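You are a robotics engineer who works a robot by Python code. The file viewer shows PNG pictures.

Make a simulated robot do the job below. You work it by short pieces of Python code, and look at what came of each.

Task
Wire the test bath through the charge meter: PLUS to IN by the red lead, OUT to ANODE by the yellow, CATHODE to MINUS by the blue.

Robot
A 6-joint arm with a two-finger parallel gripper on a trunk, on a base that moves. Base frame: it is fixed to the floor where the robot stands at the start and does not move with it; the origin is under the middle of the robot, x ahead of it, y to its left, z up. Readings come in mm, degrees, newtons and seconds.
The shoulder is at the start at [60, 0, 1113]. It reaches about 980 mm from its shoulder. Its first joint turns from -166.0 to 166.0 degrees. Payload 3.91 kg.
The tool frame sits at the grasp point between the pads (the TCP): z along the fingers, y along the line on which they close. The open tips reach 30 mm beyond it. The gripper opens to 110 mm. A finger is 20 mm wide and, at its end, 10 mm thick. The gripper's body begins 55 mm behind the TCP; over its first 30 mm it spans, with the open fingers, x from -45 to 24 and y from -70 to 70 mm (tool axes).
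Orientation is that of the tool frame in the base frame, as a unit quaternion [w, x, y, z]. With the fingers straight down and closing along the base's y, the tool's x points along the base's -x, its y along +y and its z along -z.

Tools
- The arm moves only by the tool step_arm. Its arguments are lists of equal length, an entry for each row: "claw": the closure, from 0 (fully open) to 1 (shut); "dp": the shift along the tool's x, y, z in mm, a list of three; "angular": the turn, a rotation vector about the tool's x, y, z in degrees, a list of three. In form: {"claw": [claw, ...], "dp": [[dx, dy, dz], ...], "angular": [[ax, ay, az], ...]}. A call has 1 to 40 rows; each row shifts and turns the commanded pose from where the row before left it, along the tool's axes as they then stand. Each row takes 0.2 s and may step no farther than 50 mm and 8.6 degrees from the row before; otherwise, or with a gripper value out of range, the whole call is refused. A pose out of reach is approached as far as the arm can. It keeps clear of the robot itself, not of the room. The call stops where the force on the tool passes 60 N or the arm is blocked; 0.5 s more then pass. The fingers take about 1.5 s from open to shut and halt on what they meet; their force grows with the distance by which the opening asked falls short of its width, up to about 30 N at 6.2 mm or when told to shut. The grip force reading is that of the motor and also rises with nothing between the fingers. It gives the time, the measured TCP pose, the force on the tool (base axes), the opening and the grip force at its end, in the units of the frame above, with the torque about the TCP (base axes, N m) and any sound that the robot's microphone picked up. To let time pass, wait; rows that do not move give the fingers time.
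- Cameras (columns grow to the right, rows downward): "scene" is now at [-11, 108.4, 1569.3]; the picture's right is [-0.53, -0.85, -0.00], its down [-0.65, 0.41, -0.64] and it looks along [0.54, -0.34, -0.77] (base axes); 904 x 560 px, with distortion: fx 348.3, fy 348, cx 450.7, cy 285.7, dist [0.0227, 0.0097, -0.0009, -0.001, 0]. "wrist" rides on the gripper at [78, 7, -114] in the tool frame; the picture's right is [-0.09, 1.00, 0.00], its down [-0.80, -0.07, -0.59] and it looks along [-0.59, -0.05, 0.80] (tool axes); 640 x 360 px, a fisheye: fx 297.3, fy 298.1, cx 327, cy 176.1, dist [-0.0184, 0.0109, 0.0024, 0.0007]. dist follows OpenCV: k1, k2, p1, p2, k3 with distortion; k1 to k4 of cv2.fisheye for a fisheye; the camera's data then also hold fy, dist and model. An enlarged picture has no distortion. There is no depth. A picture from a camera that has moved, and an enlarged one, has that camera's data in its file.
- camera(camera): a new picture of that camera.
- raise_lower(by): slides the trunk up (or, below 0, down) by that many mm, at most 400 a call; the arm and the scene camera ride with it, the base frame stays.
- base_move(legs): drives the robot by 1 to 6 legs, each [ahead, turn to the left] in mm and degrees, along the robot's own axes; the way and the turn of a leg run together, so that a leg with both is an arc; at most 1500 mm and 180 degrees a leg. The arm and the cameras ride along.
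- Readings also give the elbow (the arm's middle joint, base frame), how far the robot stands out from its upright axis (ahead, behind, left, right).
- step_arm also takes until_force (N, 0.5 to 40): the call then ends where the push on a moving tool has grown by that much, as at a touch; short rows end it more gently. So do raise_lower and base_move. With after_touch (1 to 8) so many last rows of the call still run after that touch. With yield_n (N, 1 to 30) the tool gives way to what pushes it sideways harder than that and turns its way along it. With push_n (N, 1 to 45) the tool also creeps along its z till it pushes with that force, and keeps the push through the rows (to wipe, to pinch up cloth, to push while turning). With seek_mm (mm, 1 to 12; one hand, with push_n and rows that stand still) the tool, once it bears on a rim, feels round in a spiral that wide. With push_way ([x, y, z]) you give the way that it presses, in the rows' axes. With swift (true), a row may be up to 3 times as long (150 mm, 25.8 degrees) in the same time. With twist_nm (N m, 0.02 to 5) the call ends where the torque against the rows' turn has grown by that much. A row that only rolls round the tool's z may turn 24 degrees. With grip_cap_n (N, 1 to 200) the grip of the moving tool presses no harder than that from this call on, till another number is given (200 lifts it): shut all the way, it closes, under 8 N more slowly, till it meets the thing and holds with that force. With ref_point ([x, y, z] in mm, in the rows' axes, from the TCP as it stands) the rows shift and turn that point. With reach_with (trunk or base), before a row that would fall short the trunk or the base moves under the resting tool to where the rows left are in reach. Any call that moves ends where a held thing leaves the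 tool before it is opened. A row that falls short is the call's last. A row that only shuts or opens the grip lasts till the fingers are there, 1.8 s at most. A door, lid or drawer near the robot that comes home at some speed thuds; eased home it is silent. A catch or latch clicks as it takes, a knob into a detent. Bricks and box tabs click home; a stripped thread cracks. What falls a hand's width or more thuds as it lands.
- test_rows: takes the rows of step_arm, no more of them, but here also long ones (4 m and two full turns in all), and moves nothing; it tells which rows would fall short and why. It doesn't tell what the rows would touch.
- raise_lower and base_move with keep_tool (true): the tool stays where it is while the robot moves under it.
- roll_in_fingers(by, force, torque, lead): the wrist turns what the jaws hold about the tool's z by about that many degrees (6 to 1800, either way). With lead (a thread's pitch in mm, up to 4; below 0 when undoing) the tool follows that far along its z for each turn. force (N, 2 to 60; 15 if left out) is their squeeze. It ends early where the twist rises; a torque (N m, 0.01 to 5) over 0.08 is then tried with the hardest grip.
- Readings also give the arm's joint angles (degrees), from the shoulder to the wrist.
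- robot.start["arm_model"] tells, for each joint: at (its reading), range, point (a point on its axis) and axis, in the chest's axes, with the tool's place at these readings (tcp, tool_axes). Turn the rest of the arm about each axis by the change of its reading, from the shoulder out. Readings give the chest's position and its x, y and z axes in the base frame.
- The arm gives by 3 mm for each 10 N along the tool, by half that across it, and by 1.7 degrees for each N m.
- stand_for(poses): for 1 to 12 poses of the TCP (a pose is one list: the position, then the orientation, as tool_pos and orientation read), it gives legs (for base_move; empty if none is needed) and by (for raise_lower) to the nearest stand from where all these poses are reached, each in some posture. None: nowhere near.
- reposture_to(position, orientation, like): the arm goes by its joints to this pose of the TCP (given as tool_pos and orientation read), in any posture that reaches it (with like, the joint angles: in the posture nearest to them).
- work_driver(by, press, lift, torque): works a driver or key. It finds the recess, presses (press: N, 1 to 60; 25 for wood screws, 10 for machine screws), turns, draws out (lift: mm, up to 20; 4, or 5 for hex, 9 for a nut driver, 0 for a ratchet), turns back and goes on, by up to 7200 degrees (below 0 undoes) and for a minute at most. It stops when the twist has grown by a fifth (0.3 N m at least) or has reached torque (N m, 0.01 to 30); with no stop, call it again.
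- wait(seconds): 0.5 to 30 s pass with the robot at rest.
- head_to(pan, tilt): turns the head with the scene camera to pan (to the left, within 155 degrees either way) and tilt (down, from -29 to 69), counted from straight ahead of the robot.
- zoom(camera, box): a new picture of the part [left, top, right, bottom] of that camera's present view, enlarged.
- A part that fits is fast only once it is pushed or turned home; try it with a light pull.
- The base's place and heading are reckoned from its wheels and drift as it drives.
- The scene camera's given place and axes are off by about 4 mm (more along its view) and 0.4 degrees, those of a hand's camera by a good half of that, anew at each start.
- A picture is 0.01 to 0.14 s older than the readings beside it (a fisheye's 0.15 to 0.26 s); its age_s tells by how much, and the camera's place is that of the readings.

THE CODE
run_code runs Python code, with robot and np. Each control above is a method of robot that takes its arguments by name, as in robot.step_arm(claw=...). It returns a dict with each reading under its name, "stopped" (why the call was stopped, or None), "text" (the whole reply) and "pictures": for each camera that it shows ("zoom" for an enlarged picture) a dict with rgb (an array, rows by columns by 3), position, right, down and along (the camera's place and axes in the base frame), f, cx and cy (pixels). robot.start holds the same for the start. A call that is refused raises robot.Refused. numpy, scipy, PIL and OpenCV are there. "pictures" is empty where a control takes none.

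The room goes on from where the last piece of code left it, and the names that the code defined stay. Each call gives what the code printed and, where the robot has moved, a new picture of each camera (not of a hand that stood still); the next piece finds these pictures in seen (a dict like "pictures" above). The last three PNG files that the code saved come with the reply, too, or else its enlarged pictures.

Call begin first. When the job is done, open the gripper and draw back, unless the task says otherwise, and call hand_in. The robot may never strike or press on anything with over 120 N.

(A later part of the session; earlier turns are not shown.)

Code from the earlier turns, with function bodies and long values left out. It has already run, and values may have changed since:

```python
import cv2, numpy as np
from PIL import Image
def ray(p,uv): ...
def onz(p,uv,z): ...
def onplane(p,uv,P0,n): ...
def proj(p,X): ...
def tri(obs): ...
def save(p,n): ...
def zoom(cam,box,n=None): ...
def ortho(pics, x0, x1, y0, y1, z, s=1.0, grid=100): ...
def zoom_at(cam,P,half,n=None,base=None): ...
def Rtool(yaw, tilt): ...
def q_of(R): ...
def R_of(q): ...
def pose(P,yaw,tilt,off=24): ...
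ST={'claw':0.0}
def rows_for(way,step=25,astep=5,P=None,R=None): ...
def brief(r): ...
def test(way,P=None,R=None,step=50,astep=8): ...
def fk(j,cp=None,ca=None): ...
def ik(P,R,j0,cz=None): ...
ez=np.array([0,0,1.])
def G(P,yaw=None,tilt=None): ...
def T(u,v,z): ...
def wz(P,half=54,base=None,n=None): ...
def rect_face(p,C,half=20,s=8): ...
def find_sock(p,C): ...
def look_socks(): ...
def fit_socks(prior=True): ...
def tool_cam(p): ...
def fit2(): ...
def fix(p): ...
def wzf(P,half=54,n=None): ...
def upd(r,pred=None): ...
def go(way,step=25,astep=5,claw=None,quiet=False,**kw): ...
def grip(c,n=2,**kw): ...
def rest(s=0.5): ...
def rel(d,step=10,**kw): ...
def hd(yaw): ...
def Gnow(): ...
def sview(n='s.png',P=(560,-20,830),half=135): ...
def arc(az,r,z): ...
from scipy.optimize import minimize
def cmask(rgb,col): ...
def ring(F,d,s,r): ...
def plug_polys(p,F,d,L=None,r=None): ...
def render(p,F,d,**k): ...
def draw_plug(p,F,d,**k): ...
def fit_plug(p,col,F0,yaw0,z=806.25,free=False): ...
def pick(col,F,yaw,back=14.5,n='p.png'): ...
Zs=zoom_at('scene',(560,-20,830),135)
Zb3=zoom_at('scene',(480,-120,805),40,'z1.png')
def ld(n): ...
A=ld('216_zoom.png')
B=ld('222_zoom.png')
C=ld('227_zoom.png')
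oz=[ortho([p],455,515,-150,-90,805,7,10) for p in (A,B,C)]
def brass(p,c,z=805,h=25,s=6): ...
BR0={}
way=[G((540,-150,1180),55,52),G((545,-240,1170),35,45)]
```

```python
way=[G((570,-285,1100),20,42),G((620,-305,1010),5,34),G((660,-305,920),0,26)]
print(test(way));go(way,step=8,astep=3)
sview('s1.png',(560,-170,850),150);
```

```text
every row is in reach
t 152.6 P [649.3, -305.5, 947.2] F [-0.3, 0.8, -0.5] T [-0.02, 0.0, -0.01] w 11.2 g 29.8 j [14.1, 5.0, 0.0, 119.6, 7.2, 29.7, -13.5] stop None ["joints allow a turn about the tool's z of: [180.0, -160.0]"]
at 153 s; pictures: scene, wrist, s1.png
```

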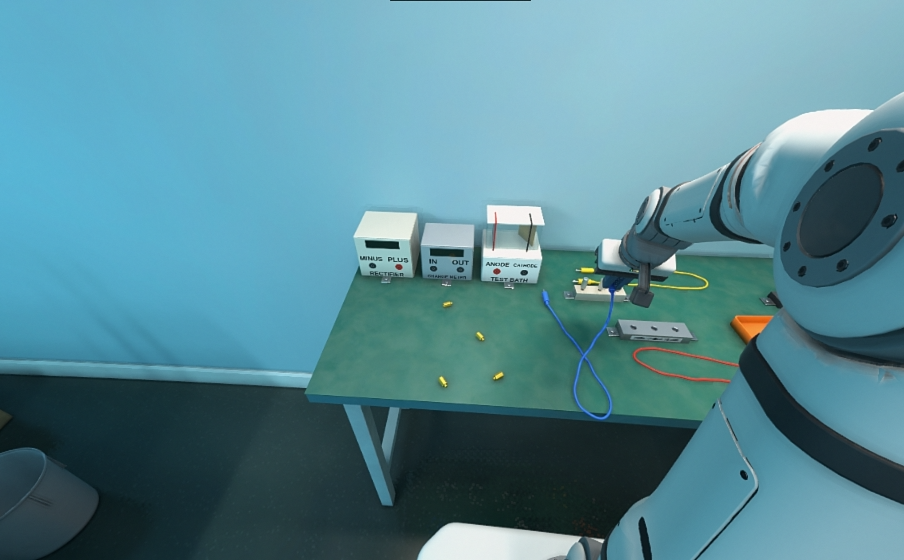

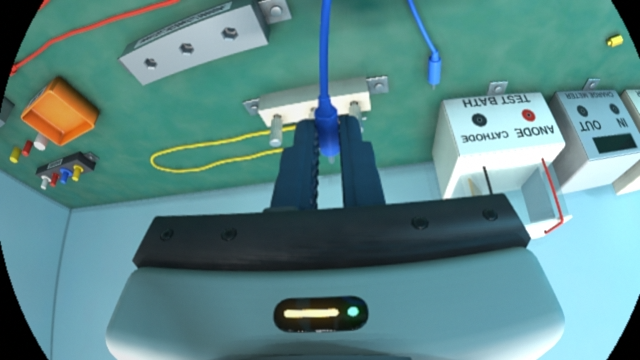

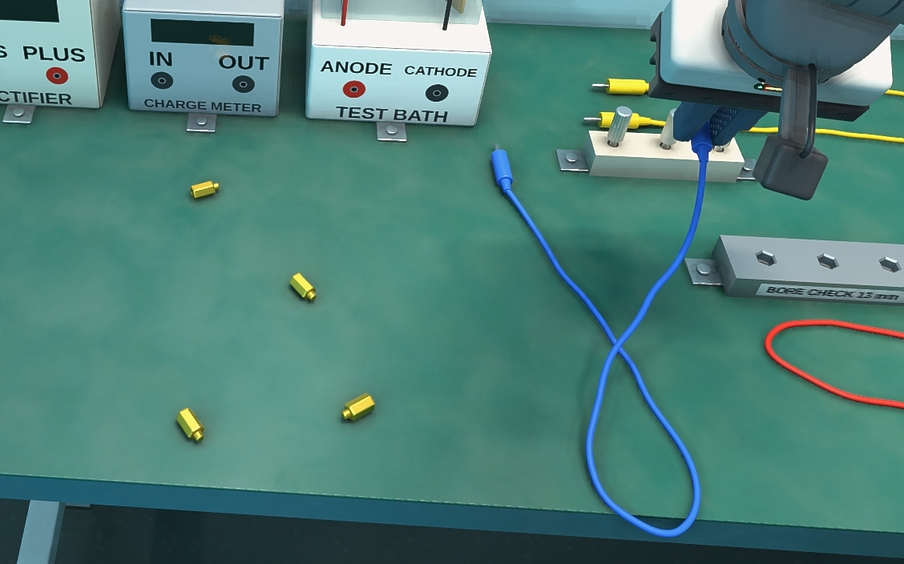

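```python
def put(P,yaw):
    go([G(np.r_[P[:2],830],yaw),G(np.r_[P[:2],810],yaw)],step=8,astep=3,quiet=True)
    rel([0,0,-7],step=1.2,until_force=2,quiet=True);print(Gnow())
    rel([0,0,0.8],quiet=True)
    grip(0.82,n=2);grip(0.70,n=1)
    rel([0,0,40],step=8,quiet=True)
go([G((672,-285,870),-5,23)],step=8)
put((676,-275),-8)
go([G((600,-200,950),7,15)],step=20)
sview('s1.png',(560,-170,850),150);
```

```text
t 155.1 P [661.5, -283.0, 897.1] F [0.3, 0.5, 0.5] T [0.0, -0.01, 0.01] w 11.2 g 29.8 j [9.4, 11.2, 0.0, 119.8, -2.3, 26.2, 4.2] stop None ["joints allow a turn about the tool's z of: [170.0, -170.0]"]
t 158.8 P [664.9, -273.6, 834.0] F [0.6, 0.7, 0.6] T [0.0, 0.01, 0.04] w 11.2 g 29.8 j [7.8, 18.0, 0.0, 122.1, -7.5, 18.6, 13.7] stop stopped in row 4: the force on the tool changed by as much as was asked; the commanded pose now lies on the row's line, as far along as the tool got ["joints allow a turn about the tool's z of: [160.0, -180.0]", "stopped in row 4: the force on the tool changed by as much as was asked; the commanded pose now lies on the row's line, as far along as the tool got"]
[ 675.26 -275.01  807.59]
t 160.0 P [664.5, -273.1, 835.4] F [-0.3, 0.5, -0.4] T [-0.01, 0.01, 0.03] w 20.2 g 0.1 j [7.8, 17.8, 0.0, 121.9, -7.4, 18.9, 13.6] stop None ['mean force: [-0.08, -0.23, 0.02]', "joints allow a turn about the tool's z of: [160.0, -180.0]"]
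t 160.9 P [664.6, -273.1, 835.1] F [0.3, 0.4, -0.8] T [-0.02, -0.01, -0.02] w 33.1 g 0.0 j [7.7, 17.9, 0.0, 121.9, -7.4, 18.9, 13.7] stop None ['mean force: [-0.12, -0.15, 0.12]', "joints allow a turn about the tool's z of: [160.0, -180.0]"]
t 164.3 P [592.0, -201.1, 976.9] F [0.5, 0.1, 0.0] T [0.01, 0.03, -0.03] w 33.1 g 0.1 j [-0.8, -0.6, 0.0, 118.7, -0.6, 46.5, 0.8] stop None ["joints allow a turn about the tool's z of: [170.0, -170.0]"]
at 165 s; pictures: scene, wrist, s1.png
```

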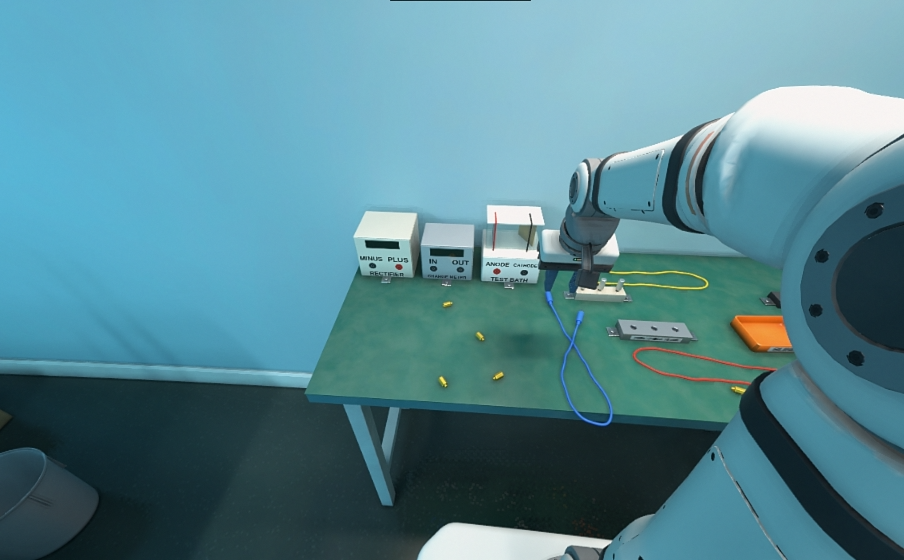

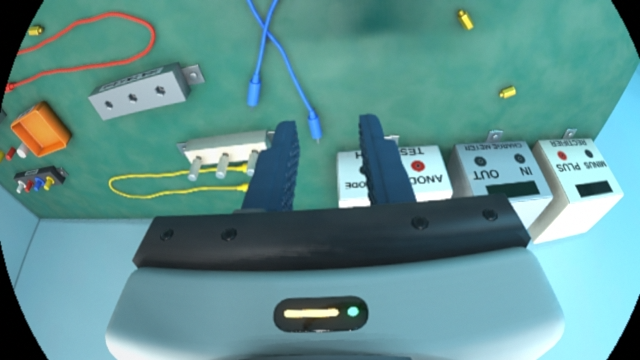

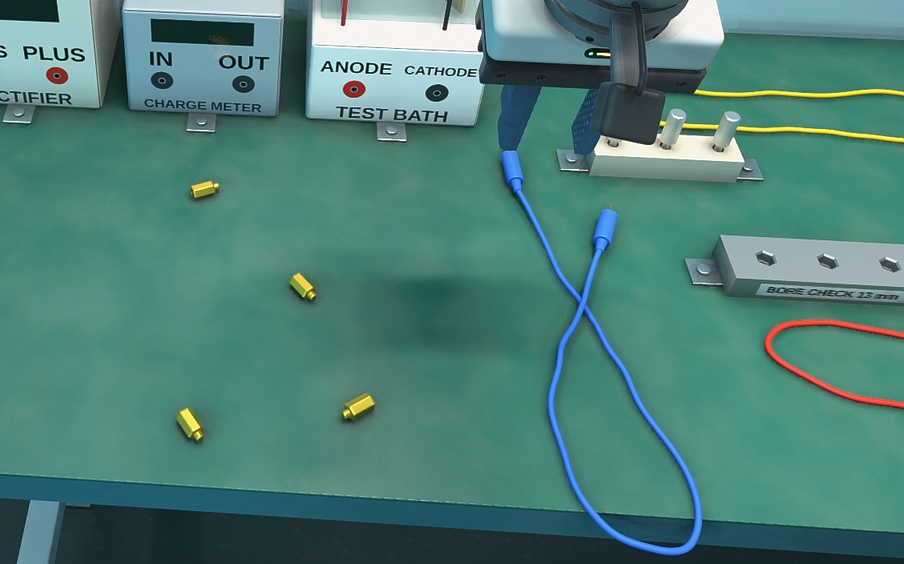

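```python
way=[G((520,-150,900),-20,15),G((500,-131,835),-43,25)]
print(test(way));go(way,step=20,claw=0.6);rest()
zE=wzf((486,-118,805),30,'z1.png')
way=[G((500,-100,880),0,15),G((490,-114,830),47,5)]
print(test(way));go(way,step=20);rest()
zS=wzf((486,-118,805),30,'z2.png')
way=[G((490,-70,880),44,15),G((468,-3,835),40,25)]
print(test(way));go(way,step=20);rest()
zE4=wzf((452,-14,805),30,'z3.png')
```

```text
every row is in reach
t 167.7 P [488.9, -124.3, 861.5] F [-0.7, 0.3, 0.8] T [0.01, -0.01, 0.01] w 44.4 g 0.1 j [-29.4, 3.5, 0.0, 137.5, -39.2, 41.1, 109.6] stop None ["joints allow a turn about the tool's z of: [60.0, -280.0]"]
every row is in reach
t 172.5 P [488.2, -114.0, 858.9] F [-0.3, 0.0, -0.7] T [0.0, -0.02, 0.0] w 44.4 g 0.2 j [-15.4, 3.4, 0.0, 134.6, 3.9, 37.6, -28.0] stop None ["joints allow a turn about the tool's z of: [200.0, -140.0]"]
every row is in reach
t 175.2 P [458.3, -10.1, 860.2] F [0.0, -0.5, 0.0] T [0.0, 0.02, 0.02] w 44.4 g 0.0 j [-32.7, 0.5, 0.0, 141.8, 2.7, 12.8, -3.4] stop None ["joints allow a turn about the tool's z of: [170.0, -170.0]"]
at 176 s; pictures: scene, wrist, z1.png, z2.png, z3.png
```

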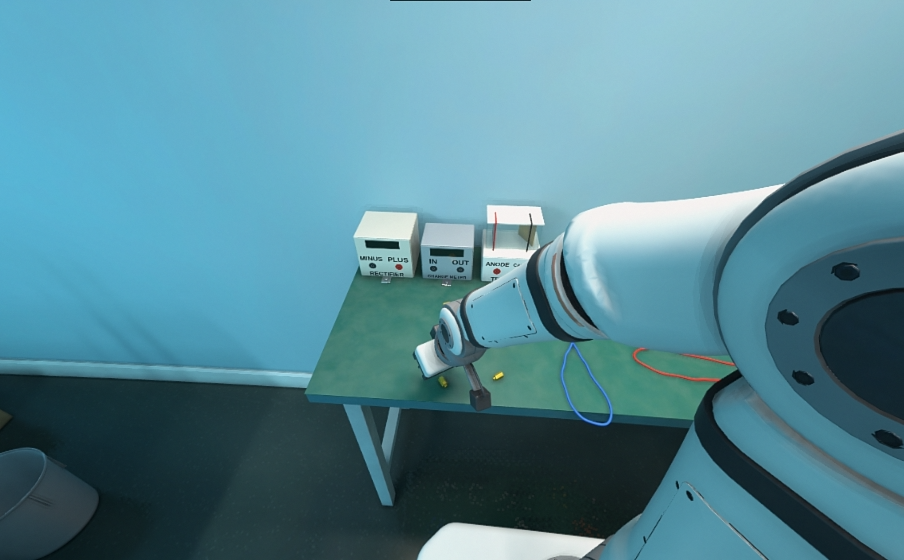

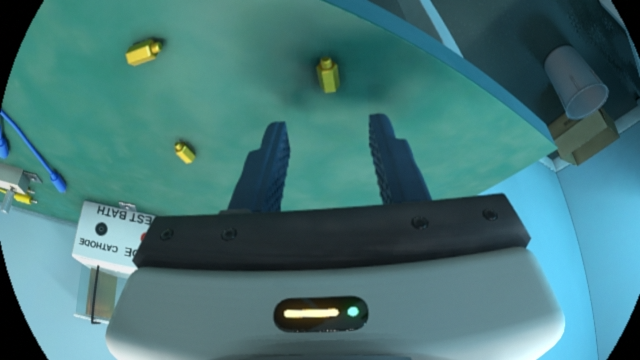

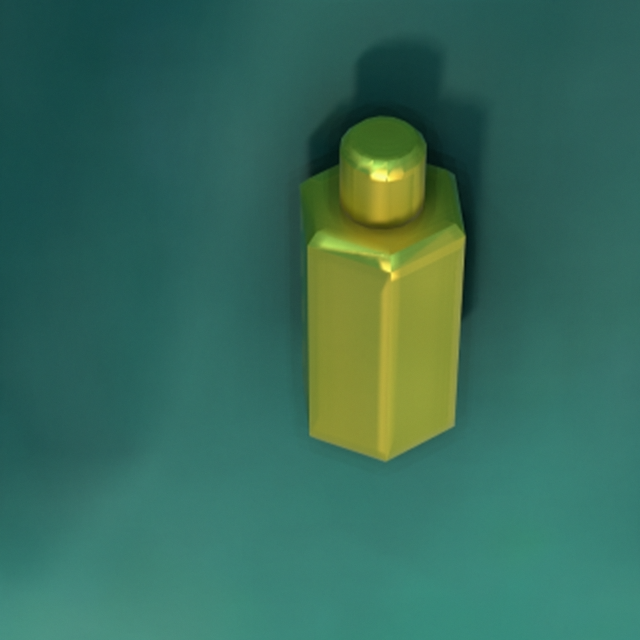

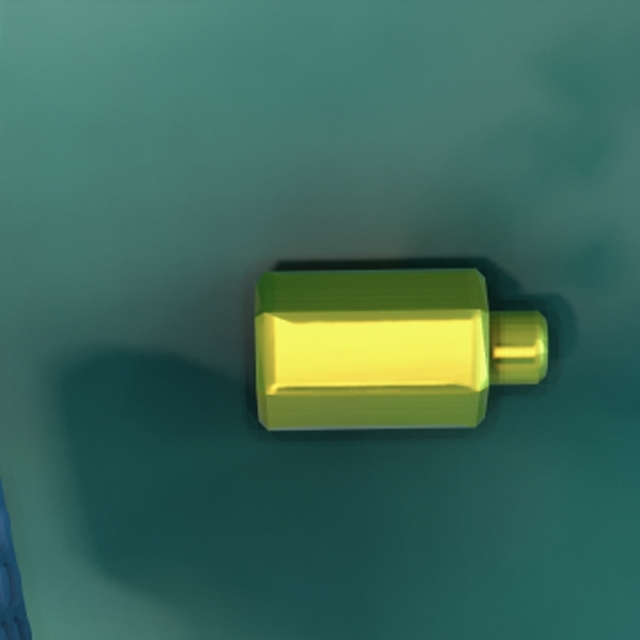

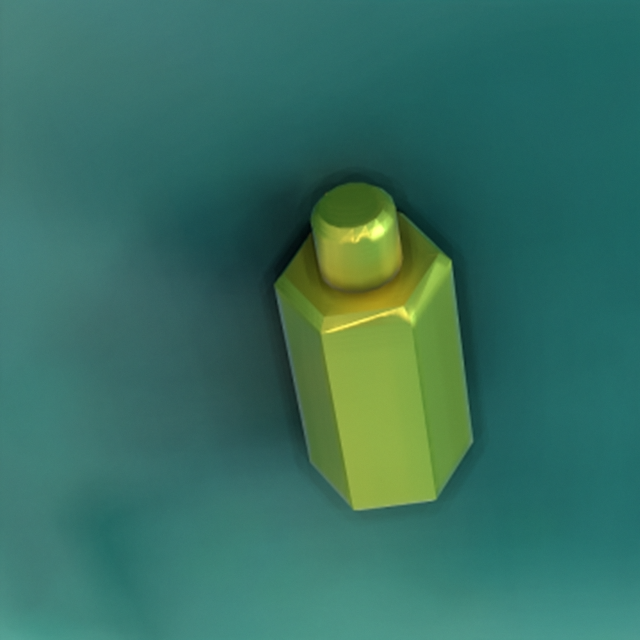

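```python
BM=dict(R=5.75,L=16.0,ls=4.2,rs=2.7)
def br_polys(p,c,yaw,roll=0,**k):
    # c: middle of the whole length; yaw: heading of the stud
    m=dict(BM);m.update(k);d=hd(yaw);a=np.array([-d[1],d[0],0]);tot=m['L']+m['ls']
    th=np.radians(np.arange(6)*60+roll);hx=m['R']*(np.cos(th)[:,None]*a+np.sin(th)[:,None]*ez)
    s0=-tot/2;s1=s0+m['L'];s2=tot/2
    return [cv2.convexHull(proj(p,np.vstack([c+d*s0+hx,c+d*s1+hx])).astype(np.float32)),cv2.convexHull(proj(p,np.vstack([ring(c,d,s1,m['rs']),ring(c,d,s2-.4,m['rs'])])).astype(np.float32))]
def bmask(rgb):
    im=rgb.astype(float);return (im[...,2]<0.62*im[...,1])&(im[...,1]>35)
def fit_br(p,c0,yaw0,roll=0,free=False,z=None):
    z=z or (805.0 if roll==0 else 805.75)
    m=cv2.GaussianBlur(bmask(p['rgb']).astype(np.float32),(0,0),1.5)*2-1
    def pol(x): return br_polys(p,np.array([x[0],x[1],z]),x[2],roll,**(dict(R=x[3],L=x[4],ls=x[5]) if free else {}))
    def c(x):
        im=np.zeros(m.shape,np.uint8)
        for h in pol(x): cv2.fillConvexPoly(im,np.round(h*16).astype(np.int32),255,cv2.LINE_AA,4)
        return -(im*m).sum()/255
    ex=[BM['R'],BM['L'],BM['ls']] if free else []
    best=min([(c([c0[0]+a,c0[1]+b,yaw0]+ex),a,b) for a in range(-9,10,3) for b in range(-9,10,3)])
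    x0=np.array([c0[0]+best[1],c0[1]+best[2],yaw0]+ex,float)
    for it in range(3):
        s=minimize(c,x0,method='Nelder-Mead',options=dict(initial_simplex=np.vstack([x0,x0+np.diag([1.5,1.5,6,.4,1,1][:len(x0)])]),xatol=.03,fatol=1));x0=s.x
    im=p['rgb'].copy()
    for h in pol(x0): cv2.polylines(im,[np.round(h*16).astype(np.int32)],True,(255,255,255),1,cv2.LINE_AA,4)
    print('brass',x0);return np.array([x0[0],x0[1],z]),x0[2],im
o=[fit_br(zE,(486,-118),137,30,True)[2],fit_br(zS,(486,-118),137,30,True)[2],fit_br(zE4,(452,-14),220,0,True)[2]]
Image.fromarray(np.hstack(o)).resize((1440,480)).save('o.png')
```

```text
brass [ 484.93 -113.59  132.87    5.69   15.69    4.87]
brass [ 484.93 -113.34  132.15    5.44   16.52    4.88]
brass [452.2  -11.76 223.57   5.45  15.89   4.68]
at 176 s; pictures: o.png
```

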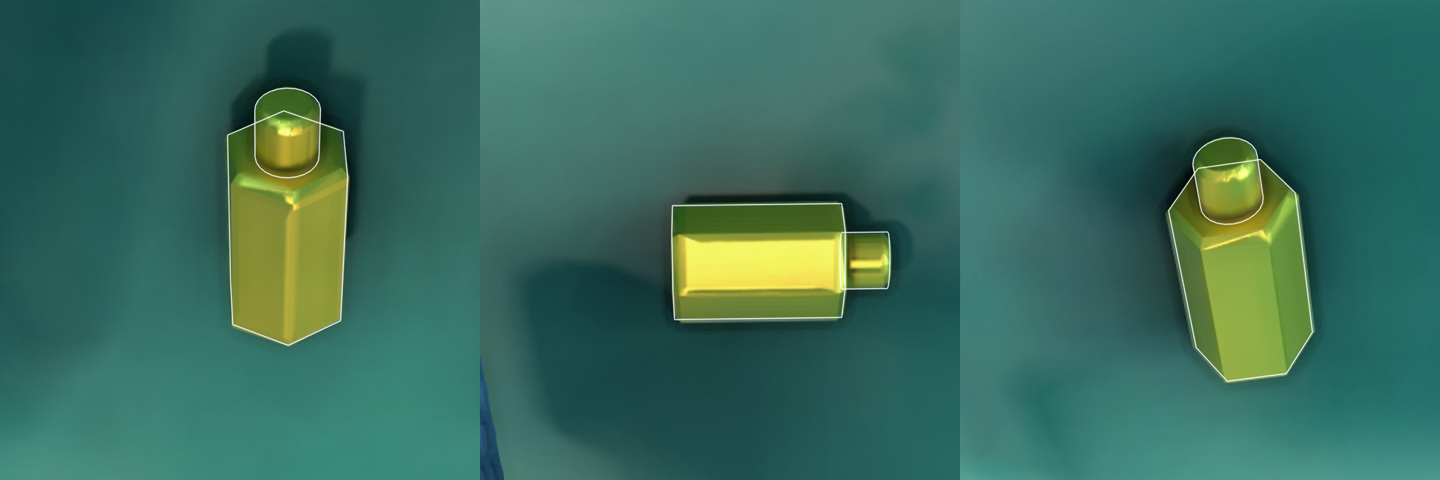

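```python
BM.update(R=5.6,L=16.0,ls=4.8)
HOME={'B3':(np.array([477.4,-120.5,805]),132.5)};PARK={}
def TIP(P,yaw,tilt=0):
    R=Rtool(yaw,tilt);return (np.array(P,float)-30*R[:,2],R)
def at(c,z): return np.array([c[0],c[1],z],float)
def tyaw(h,pref=0):
    y=(h-90-pref+90)%180-90+pref;return y
def br_pick(c,h,n='p.png',side=False):
    ty=lambda h: tyaw(h+(90 if side else 0))
    go([TIP(at(c,825),ty(h))],step=20,claw=0.78 if side else 0.69,quiet=True);rest()
    z=wzf(at(c,805),35);c,h,im=fit_br(z,c,h)
    go([TIP(at(c,815),ty(h)),TIP(at(c,805),ty(h))],step=5,quiet=True)
    rel([0,0,-8],step=1.2,until_force=3,quiet=True);zt=ST['P'][2]-30
    rel([0,0,1.2],quiet=True)
    grip(1.0,n=1,grip_cap_n=12);rest()
    z2=wzf(at(c,805),35)
    rel([0,0,6],step=2,quiet=True);rel([0,0,30],step=8,quiet=True);rest()
    z3=wzf(ST['P']+26*ST['R'][:,2],35)
    Image.fromarray(np.hstack([im,z2['rgb'],z3['rgb']])).resize((1200,400)).save(n)
    print('tip z',zt,'w',ST['r']['width'])
    return c,h,ty(h)
def br_put(c,h,ty,n='q.png',side=False):
    go([TIP(at(c,825),ty),TIP(at(c,806),ty)],step=8,quiet=True)
    rel([0,0,-8],step=1.0,until_force=3,quiet=True);print('tip z',ST['P'][2]-30)
    rel([0,0,0.3],quiet=True)
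    grip(0.83 if side else 0.72,n=2)
    rel([0,0,22],step=5,quiet=True);rest()
    z=wzf(at(c,805),35);c,h,im=fit_br(z,c,h);Image.fromarray(im).resize((400,400)).save(n)
    return c,h
go([G((480,-20,880),0,5)],step=15,astep=5,quiet=True)
c,h,ty=br_pick((452.2,-11.8),223.6);HOME['B4']=(c,h)
```

```text
brass [449.9  -13.92 223.14]
t 184.2 P [448.4, -15.3, 829.6] F [-0.4, -0.6, 0.4] T [-0.02, -0.04, 0.0] w 34.2 g 0.2 j [-33.5, 10.9, 0.0, 130.4, 0.2, 38.6, 87.0] stop stopped in row 7: the force on the tool changed by as much as was asked; the commanded pose now lies on the row's line, as far along as the tool got ["joints allow a turn about the tool's z of: [80.0, -260.0]", "stopped in row 7: the force on the tool changed by as much as was asked; the commanded pose now lies on the row's line, as far along as the tool got"]
t 186.1 P [449.4, -14.1, 831.1] F [0.7, -0.1, -0.4] T [0.03, -0.05, -0.01] w 21.1 g 11.0 j [-33.6, 10.8, 0.0, 130.3, 0.2, 39.0, 87.1] stop None ['mean force: [0.31, -0.22, 0.0]', "joints allow a turn about the tool's z of: [80.0, -260.0]"]
tip z 799.6 w 21.1
at 189 s; pictures: scene, wrist, p.png
```

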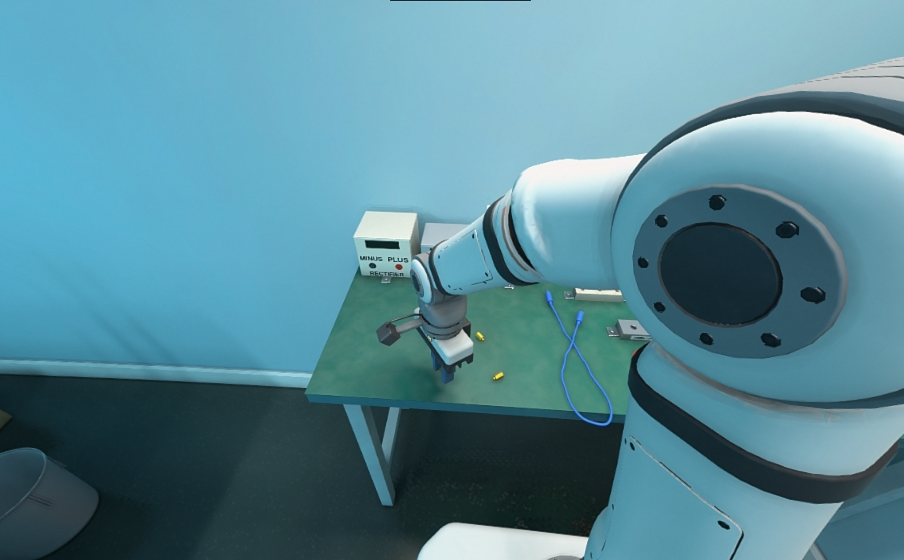

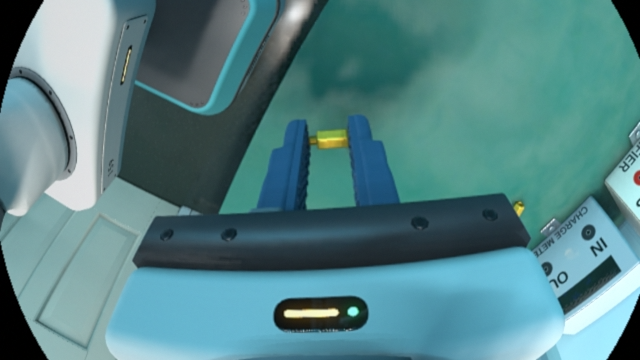

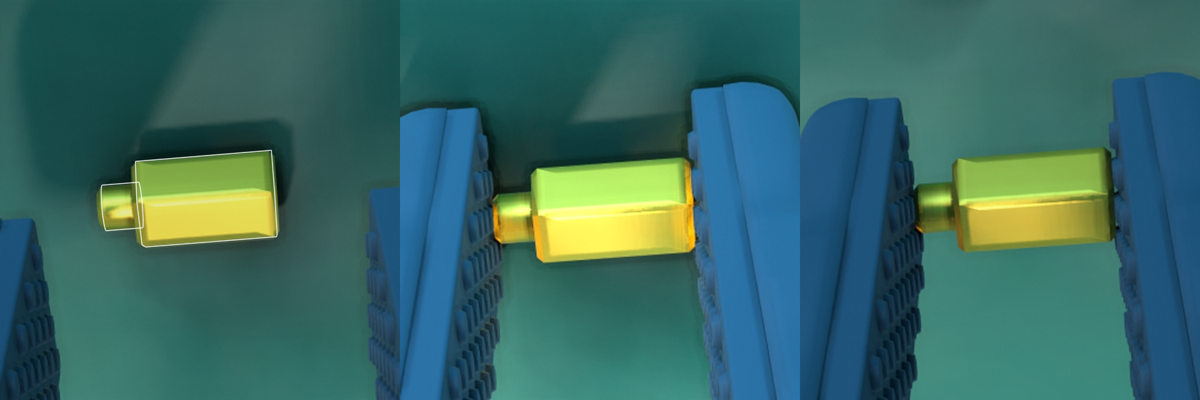

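```python
def carry(c,ty,zc=885,step=25):
    p=ST['P']+30*ST['R'][:,2]
    R0=ST['R']
    way=[(at(p,zc)-30*R0[:,2],R0),TIP(at(c,zc),ty)]
    t=test(way)
    if 'every row' not in t: print(t);raise RuntimeError
    go(way,step=step,quiet=True)
spot=(748,-555)
carry(spot,ty)
PARK['B4']=br_put(spot,h,ty)
```

```text
t 200.1 P [749.8, -554.4, 831.3] F [0.1, 0.4, 1.6] T [-0.02, 0.03, 0.0] w 21.1 g 10.8 j [33.7, 45.1, 0.0, 72.0, 0.1, 62.6, 19.4] stop stopped in row 8: the force on the tool changed by as much as was asked; the commanded pose now lies on the row's line, as far along as the tool got ["joints allow a turn about the tool's z of: [150.0, -190.0]", "stopped in row 8: the force on the tool changed by as much as was asked; the commanded pose now lies on the row's line, as far along as the tool got"]
tip z 801.3
t 201.2 P [747.2, -555.1, 831.4] F [0.4, 0.1, 0.5] T [0.01, 0.0, -0.02] w 31.1 g 0.0 j [33.7, 45.0, 0.0, 72.1, 0.1, 62.5, 19.9] stop None ['mean force: [-0.22, 0.05, 0.4]', "joints allow a turn about the tool's z of: [150.0, -190.0]"]
brass [ 750.12 -555.73  223.05]
at 203 s; pictures: scene, wrist, q.png
```

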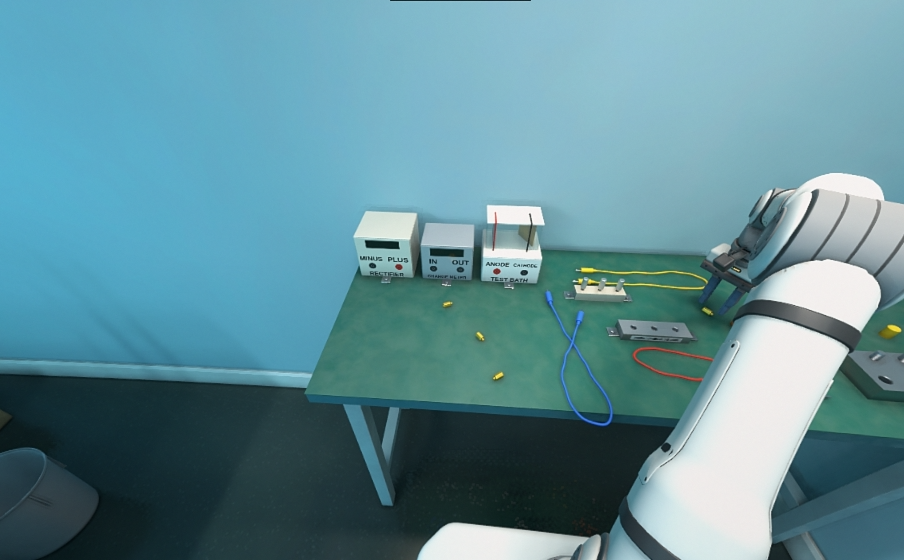

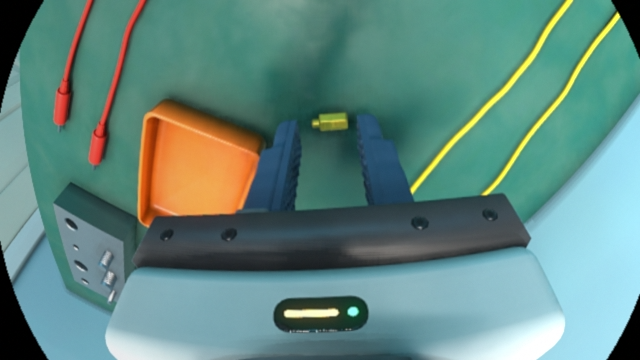

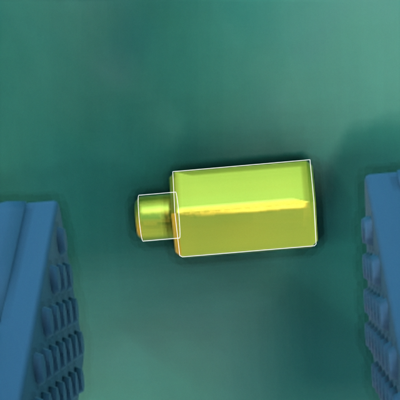

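```python
def go(way,step=25,astep=5,claw=None,quiet=False,**kw):
    if claw is not None: ST['claw']=claw
    dp,an=rows_for(way,step,astep)
    for i in range(0,len(dp),40):
        r=robot.step_arm(claw=[ST['claw']]*len(dp[i:i+40]),dp=dp[i:i+40],angular=an[i:i+40],**kw)
        if r['stopped']: break
    upd(r,None if r['stopped'] else (np.array(way[-1][0],float),way[-1][1]))
    exp=r['stopped'] and 'until_force' in kw and 'changed by as much' in r['stopped']
    if not quiet or (r['stopped'] and not exp): brief(r)
    if r['stopped'] and not exp: raise RuntimeError(r['stopped'])
    return r
def brief(r):
    ex=[l for l in r['text'].split('\n') if not any(l.startswith(k) for k in ('time_s','tool_pos','orientation','wrist_','width','finger_f','joint a','joints allow','elbow','trunk tr','robot x','stands','chest','head pan'))]
    print('t',r['time_s'],'P',r['tool_pos'],'F',r['wrist_force'],'T',r['wrist_torque'],'w',r['width'],'g',r['finger_force'],'j',r['joint angles'],ex)
carry((576,-65),-47)
c,h,ty=br_pick((576,-65),222,'p1.png');HOME['B2']=(c,h)
assert 19<ST['r']['width']<23
spot=(740,-512);carry(spot,ty);PARK['B2']=br_put(spot,h,ty,'q1.png')
carry((600,-100),0);carry((656,22),35,zc=860)
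rest();z=wzf((656,22,805),35);c,h,im=fit_br(z,(656,22),305);Image.fromarray(im).save('z1.png')
```

```text
brass [573.85 -65.79 226.73]
t 215.5 P [574.3, -67.5, 831.0] F [-0.1, 0.3, 0.4] T [0.0, -0.01, -0.02] w 21.1 g 11.1 j [-17.9, 19.7, 0.0, 116.8, 0.1, 43.5, 67.9] ['mean force: [-0.14, 0.02, 0.46]']
tip z 800.1 w 21.1
tip z 801.6
t 229.1 P [740.3, -512.5, 831.2] F [0.0, -0.3, -0.4] T [0.0, -0.03, -0.02] w 30.9 g 0.1 j [30.7, 41.4, 0.0, 78.8, 0.2, 59.9, 19.2] ['mean force: [0.26, -0.15, 0.2]']
brass [ 738.74 -512.79  226.63]
brass [654.48  21.55 303.01]
at 238 s; pictures: scene, wrist, p1.png, q1.png, z1.png
```

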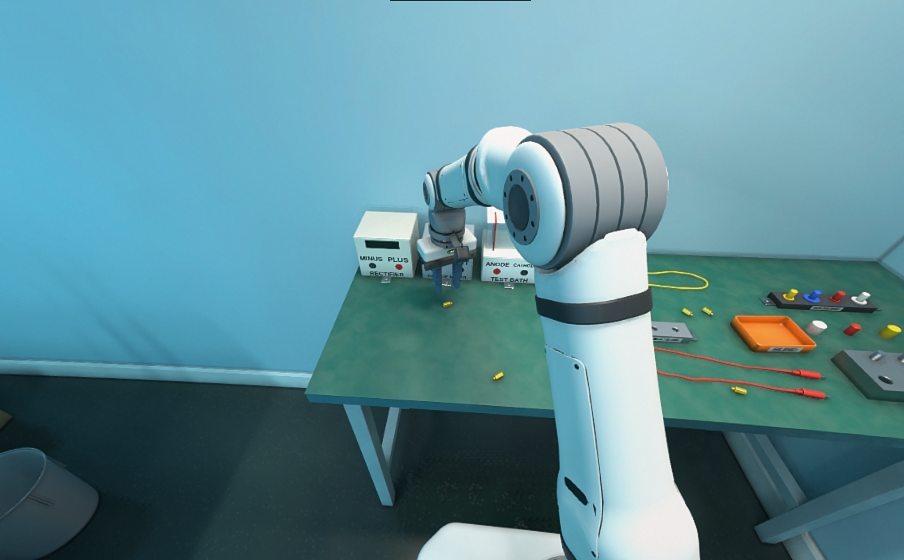

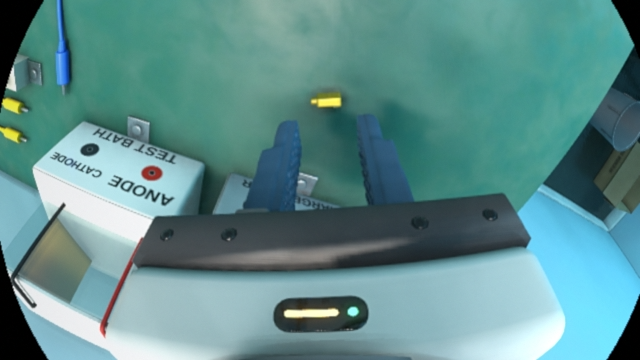

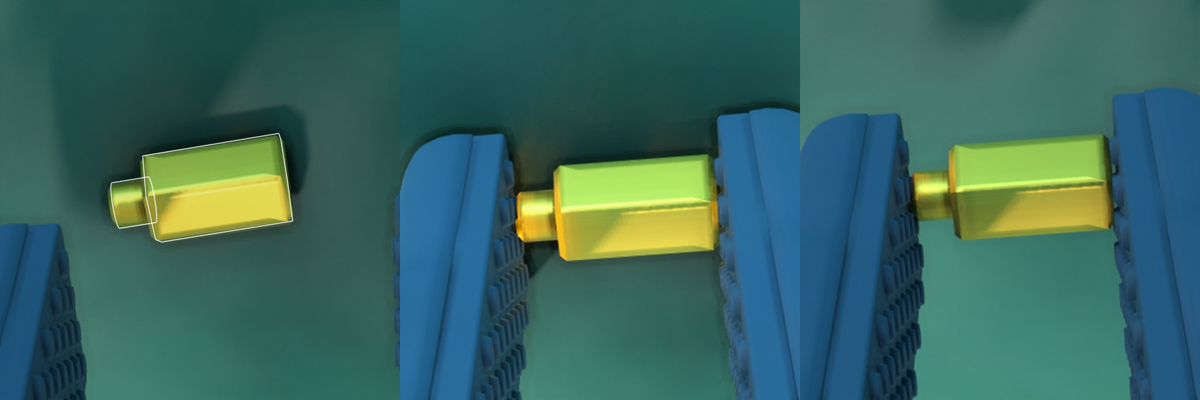

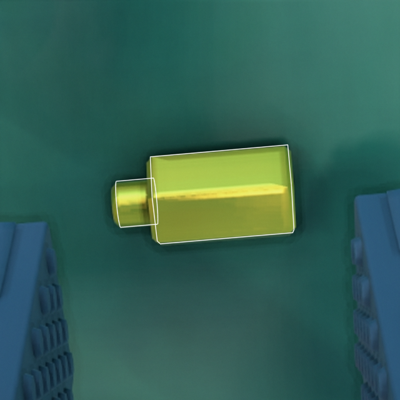

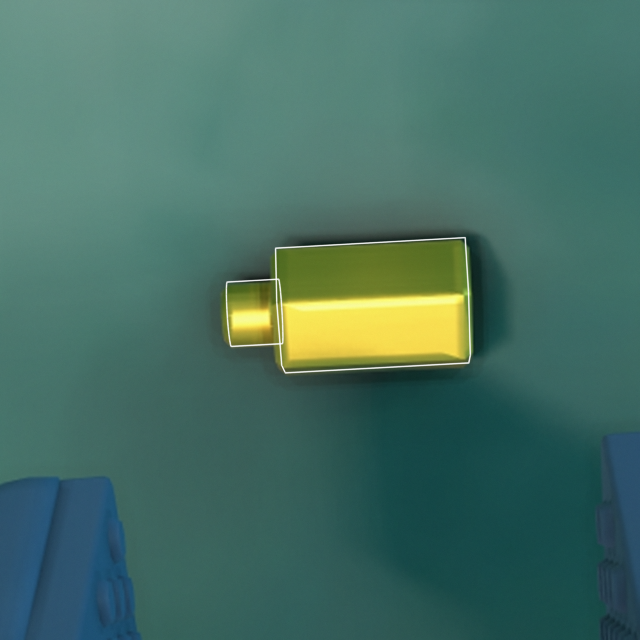

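```python
c,h,ty=br_pick(c,h,'p1.png');HOME['B1']=(c,h)
assert 19<ST['r']['width']<23
carry((620,-150),ty)
spot=(736,-468);carry(spot,ty,zc=890);PARK['B1']=br_put(spot,h,ty,'q1.png')
print(HOME,PARK)
```

```text
brass [655.32  20.91 302.7 ]
t 244.5 P [655.3, 21.0, 830.2] F [-0.4, 0.4, 0.4] T [0.01, 0.02, 0.04] w 20.9 g 11.1 j [-22.6, 32.6, 0.0, 94.8, 0.3, 52.5, -3.7] ['mean force: [0.19, -0.07, 0.18]']
tip z 800.4 w 20.9
tip z 801.4
t 259.8 P [736.0, -467.2, 831.1] F [-0.4, -0.7, 0.0] T [-0.03, -0.03, 0.01] w 31.1 g 0.0 j [27.0, 38.5, 0.0, 84.2, 0.0, 57.3, -52.9] ['mean force: [-0.27, -0.19, 0.1]']
brass [ 734.55 -467.55  302.22]
{'B3': (array([ 477.4, -120.5,  805. ]), 132.5), 'B4': (array([449.9 , -13.92, 805.  ]), np.float64(223.14167826379727)), 'B2': (array([573.85, -65.79, 805.  ]), np.float64(226.72909886142554)), 'B1': (array([655.32,  20.91, 805.  ]), np.float64(302.702402732156))} {'B4': (array([ 750.12, -555.73,  805.  ]), np.float64(223.05321055312882)), 'B2': (array([ 738.74, -512.79,  805.  ]), np.float64(226.62876078824104)), 'B1': (array([ 734.55, -467.55,  805.  ]), np.float64(302.2151661911863))}
at 262 s; pictures: scene, wrist, p1.png, q1.png
```

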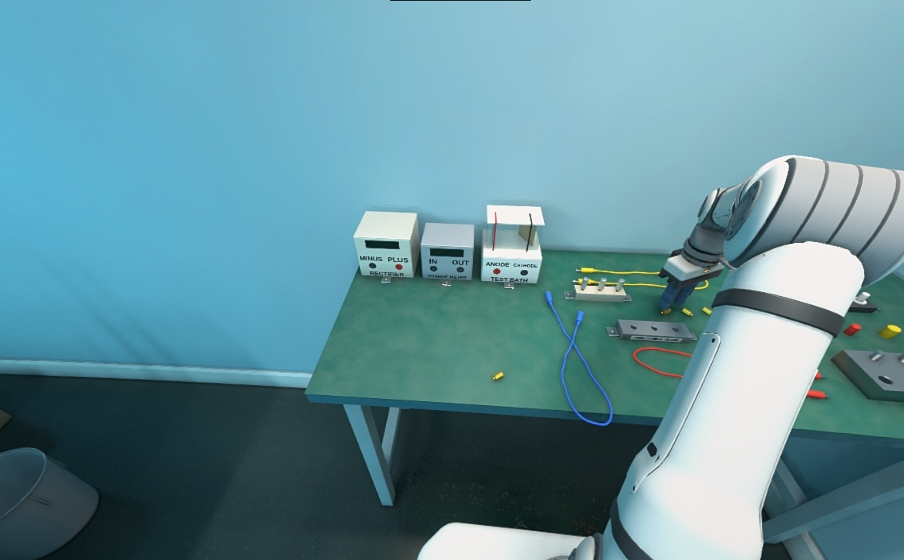

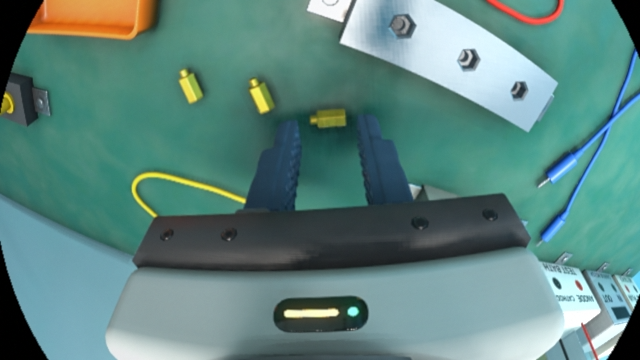

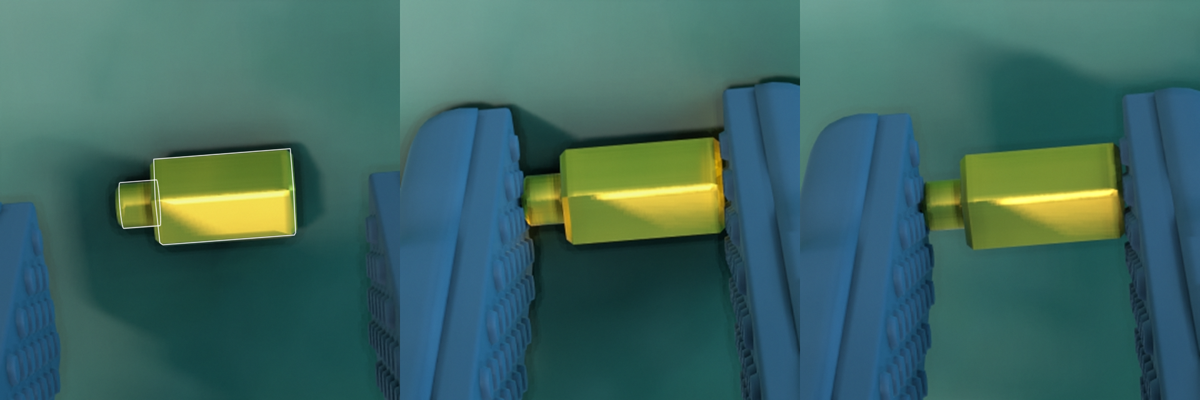

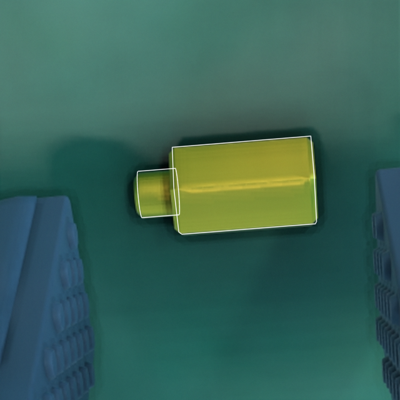

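```python
def PT(P,yaw,tilt,loc):
    R=Rtool(yaw,tilt);return (np.array(P,float)-R@np.array(loc,float),R)
c3=np.array([484.9,-113.5,805.7]);ty=42.5
carry((560,-160),ty,zc=890)
cor=(-10,0,30)
way=[PT(at(c3,870),ty,-20,cor),PT(at(c3,830),ty,-48,cor)]
print(test(way+[PT(at(c3,800),ty,-48,cor)]));go(way,step=15,astep=4,claw=0.69);rest()
z=wzf(c3,35);c3,h3,im=fit_br(z,c3,132.5,30);Image.fromarray(im).save('z1.png')
zoom_at('scene',(520,-80,850),110,'s1.png');
```

```text
every row is in reach
t 269.3 P [495.4, -101.2, 856.7] F [0.3, -0.2, 1.0] T [0.02, -0.01, 0.04] w 34.2 g 0.1 j [-23.3, 30.4, 0.0, 106.9, -9.2, 90.0, -8.7] []
brass [ 484.51 -112.28  131.72]
at 270 s; pictures: scene, wrist, z1.png, s1.png
```

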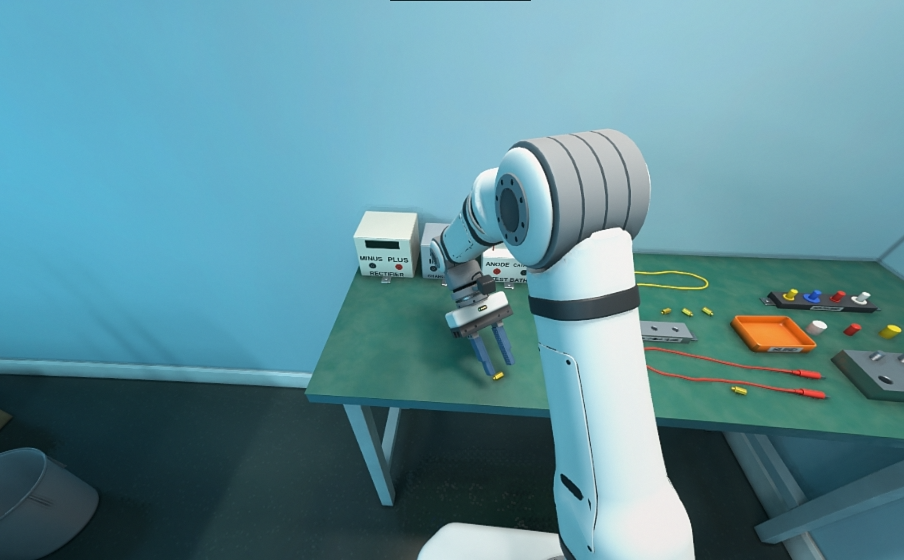

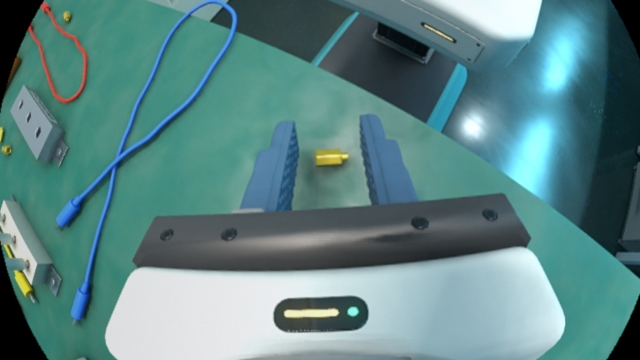

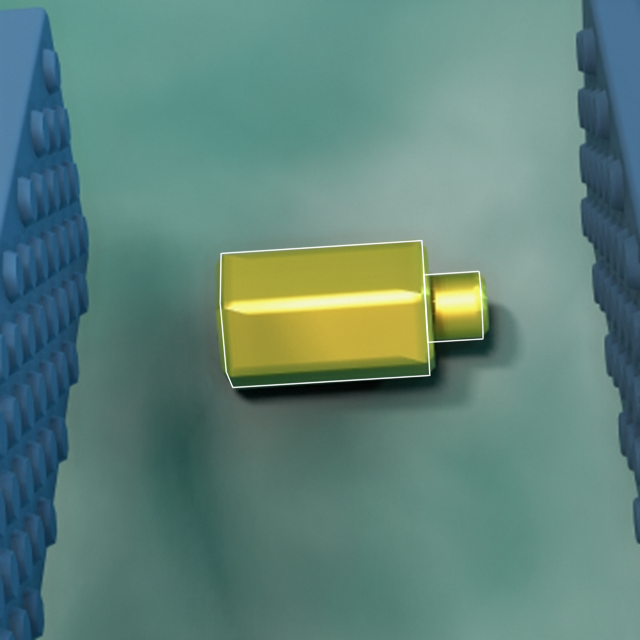

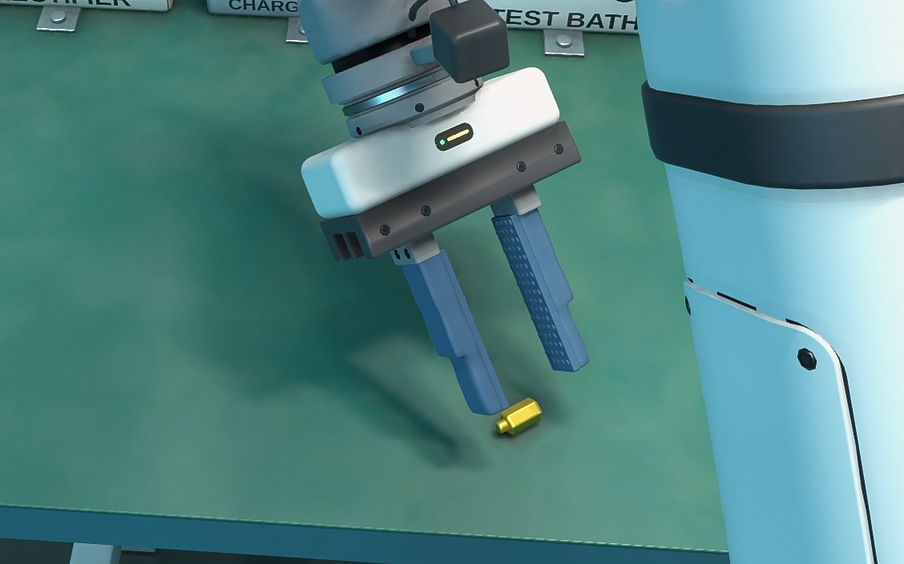

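```python
ty=42.0
go([PT(at(c3,812),ty,-48,cor),PT(at(c3,804),ty,-48,cor)],step=5,quiet=True)
rel([0,0,-8],step=1.0,until_force=3,quiet=True);print('corner',ST['P']+ST['R']@np.array(cor))
rel([0,0,0.8],quiet=True)
grip(1.0,n=1,grip_cap_n=12);rest()
loc3=ST['R'].T@(c3-ST['P']);print(loc3)
z1=wzf(c3,35)
rel([0,0,20],step=3,quiet=True);rest()
z2=wzf(c3+[0,0,20],35)
Image.fromarray(np.hstack([z1['rgb'],z2['rgb']])).resize((1000,500)).save('p.png')
```

```text
corner [ 483.97 -114.51  800.3 ]
t 274.9 P [496.2, -102.4, 828.6] F [-0.5, -0.3, -1.1] T [0.02, -0.03, 0.02] w 21.0 g 12.1 j [-23.1, 33.1, 0.0, 107.7, -9.0, 86.5, -7.9] ['mean force: [0.12, 0.04, 0.04]']
[-6.71  0.59 26.39]
at 278 s; pictures: scene, wrist, p.png
```

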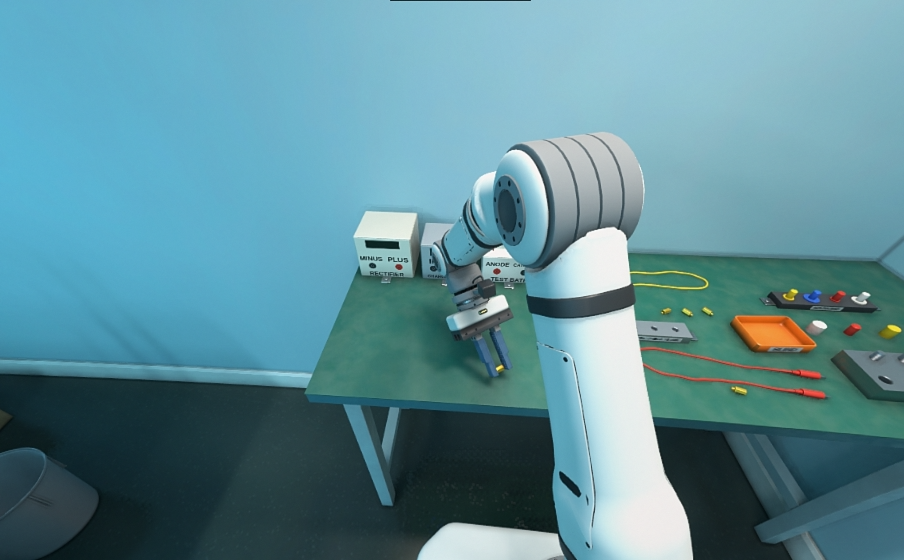

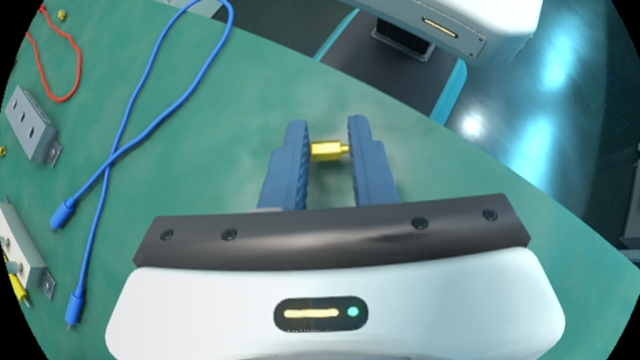

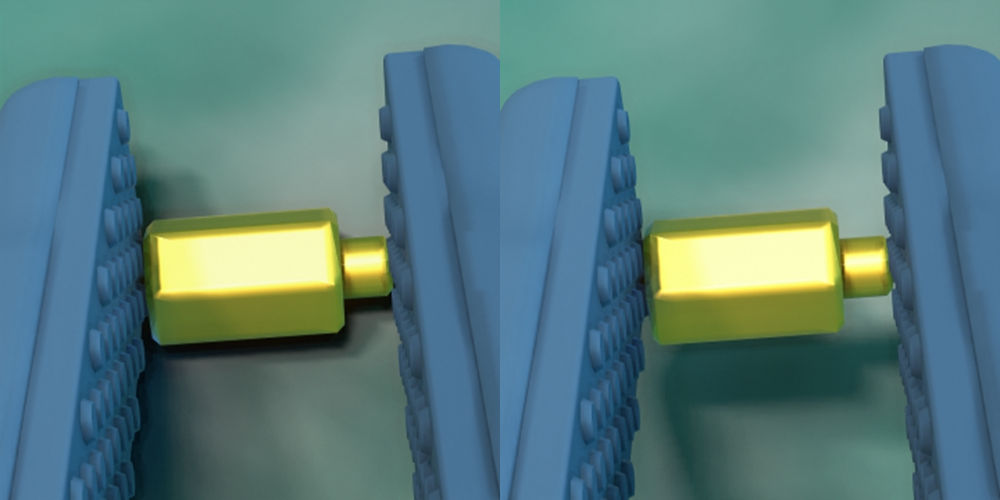

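```python
cc=np.array([484,-114,826.])
way=[PT(cc,ty,t,loc3) for t in (-35,-20,-5,8,18)]
print(test(way));go(way,step=15,astep=3);rest()
z1=wzf(cc,35)
go([PT(at(cc,813),ty,18,loc3)],step=4,quiet=True)
rel([0,0,-8],step=1.0,until_force=3,quiet=True);print('axis',ST['P']+ST['R']@loc3)
rel([0,0,0.4],quiet=True)
grip(0.74,n=3);rest()
z2=wzf(at(cc,805),35)
rel([0,0,22],step=4,quiet=True)
go([TIP(at(cc,825),ty)],step=10,astep=4,quiet=True);rest()
z3=wzf(at(cc,805),35);c,h,im=fit_br(z3,cc,132)
Image.fromarray(np.hstack([z1['rgb'],z2['rgb'],im])).resize((1350,450)).save('p.png')
```

```text
every row is in reach
t 282.9 P [471.9, -124.3, 849.0] F [-0.2, 0.0, 0.3] T [0.0, 0.0, 0.0] w 21.1 g 11.9 j [-12.3, -2.3, 0.0, 144.9, 17.9, 21.8, -38.7] []
axis [ 485.62 -114.53  808.68]
t 288.2 P [475.2, -124.6, 832.9] F [0.6, -0.1, -0.4] T [0.0, -0.01, 0.02] w 28.9 g 0.0 j [-11.8, 0.7, 0.0, 145.7, 23.2, 18.6, -44.5] ['mean force: [0.0, -0.03, 0.06]']
brass [ 499.08 -102.7   130.22]
at 292 s; pictures: scene, wrist, p.png
```

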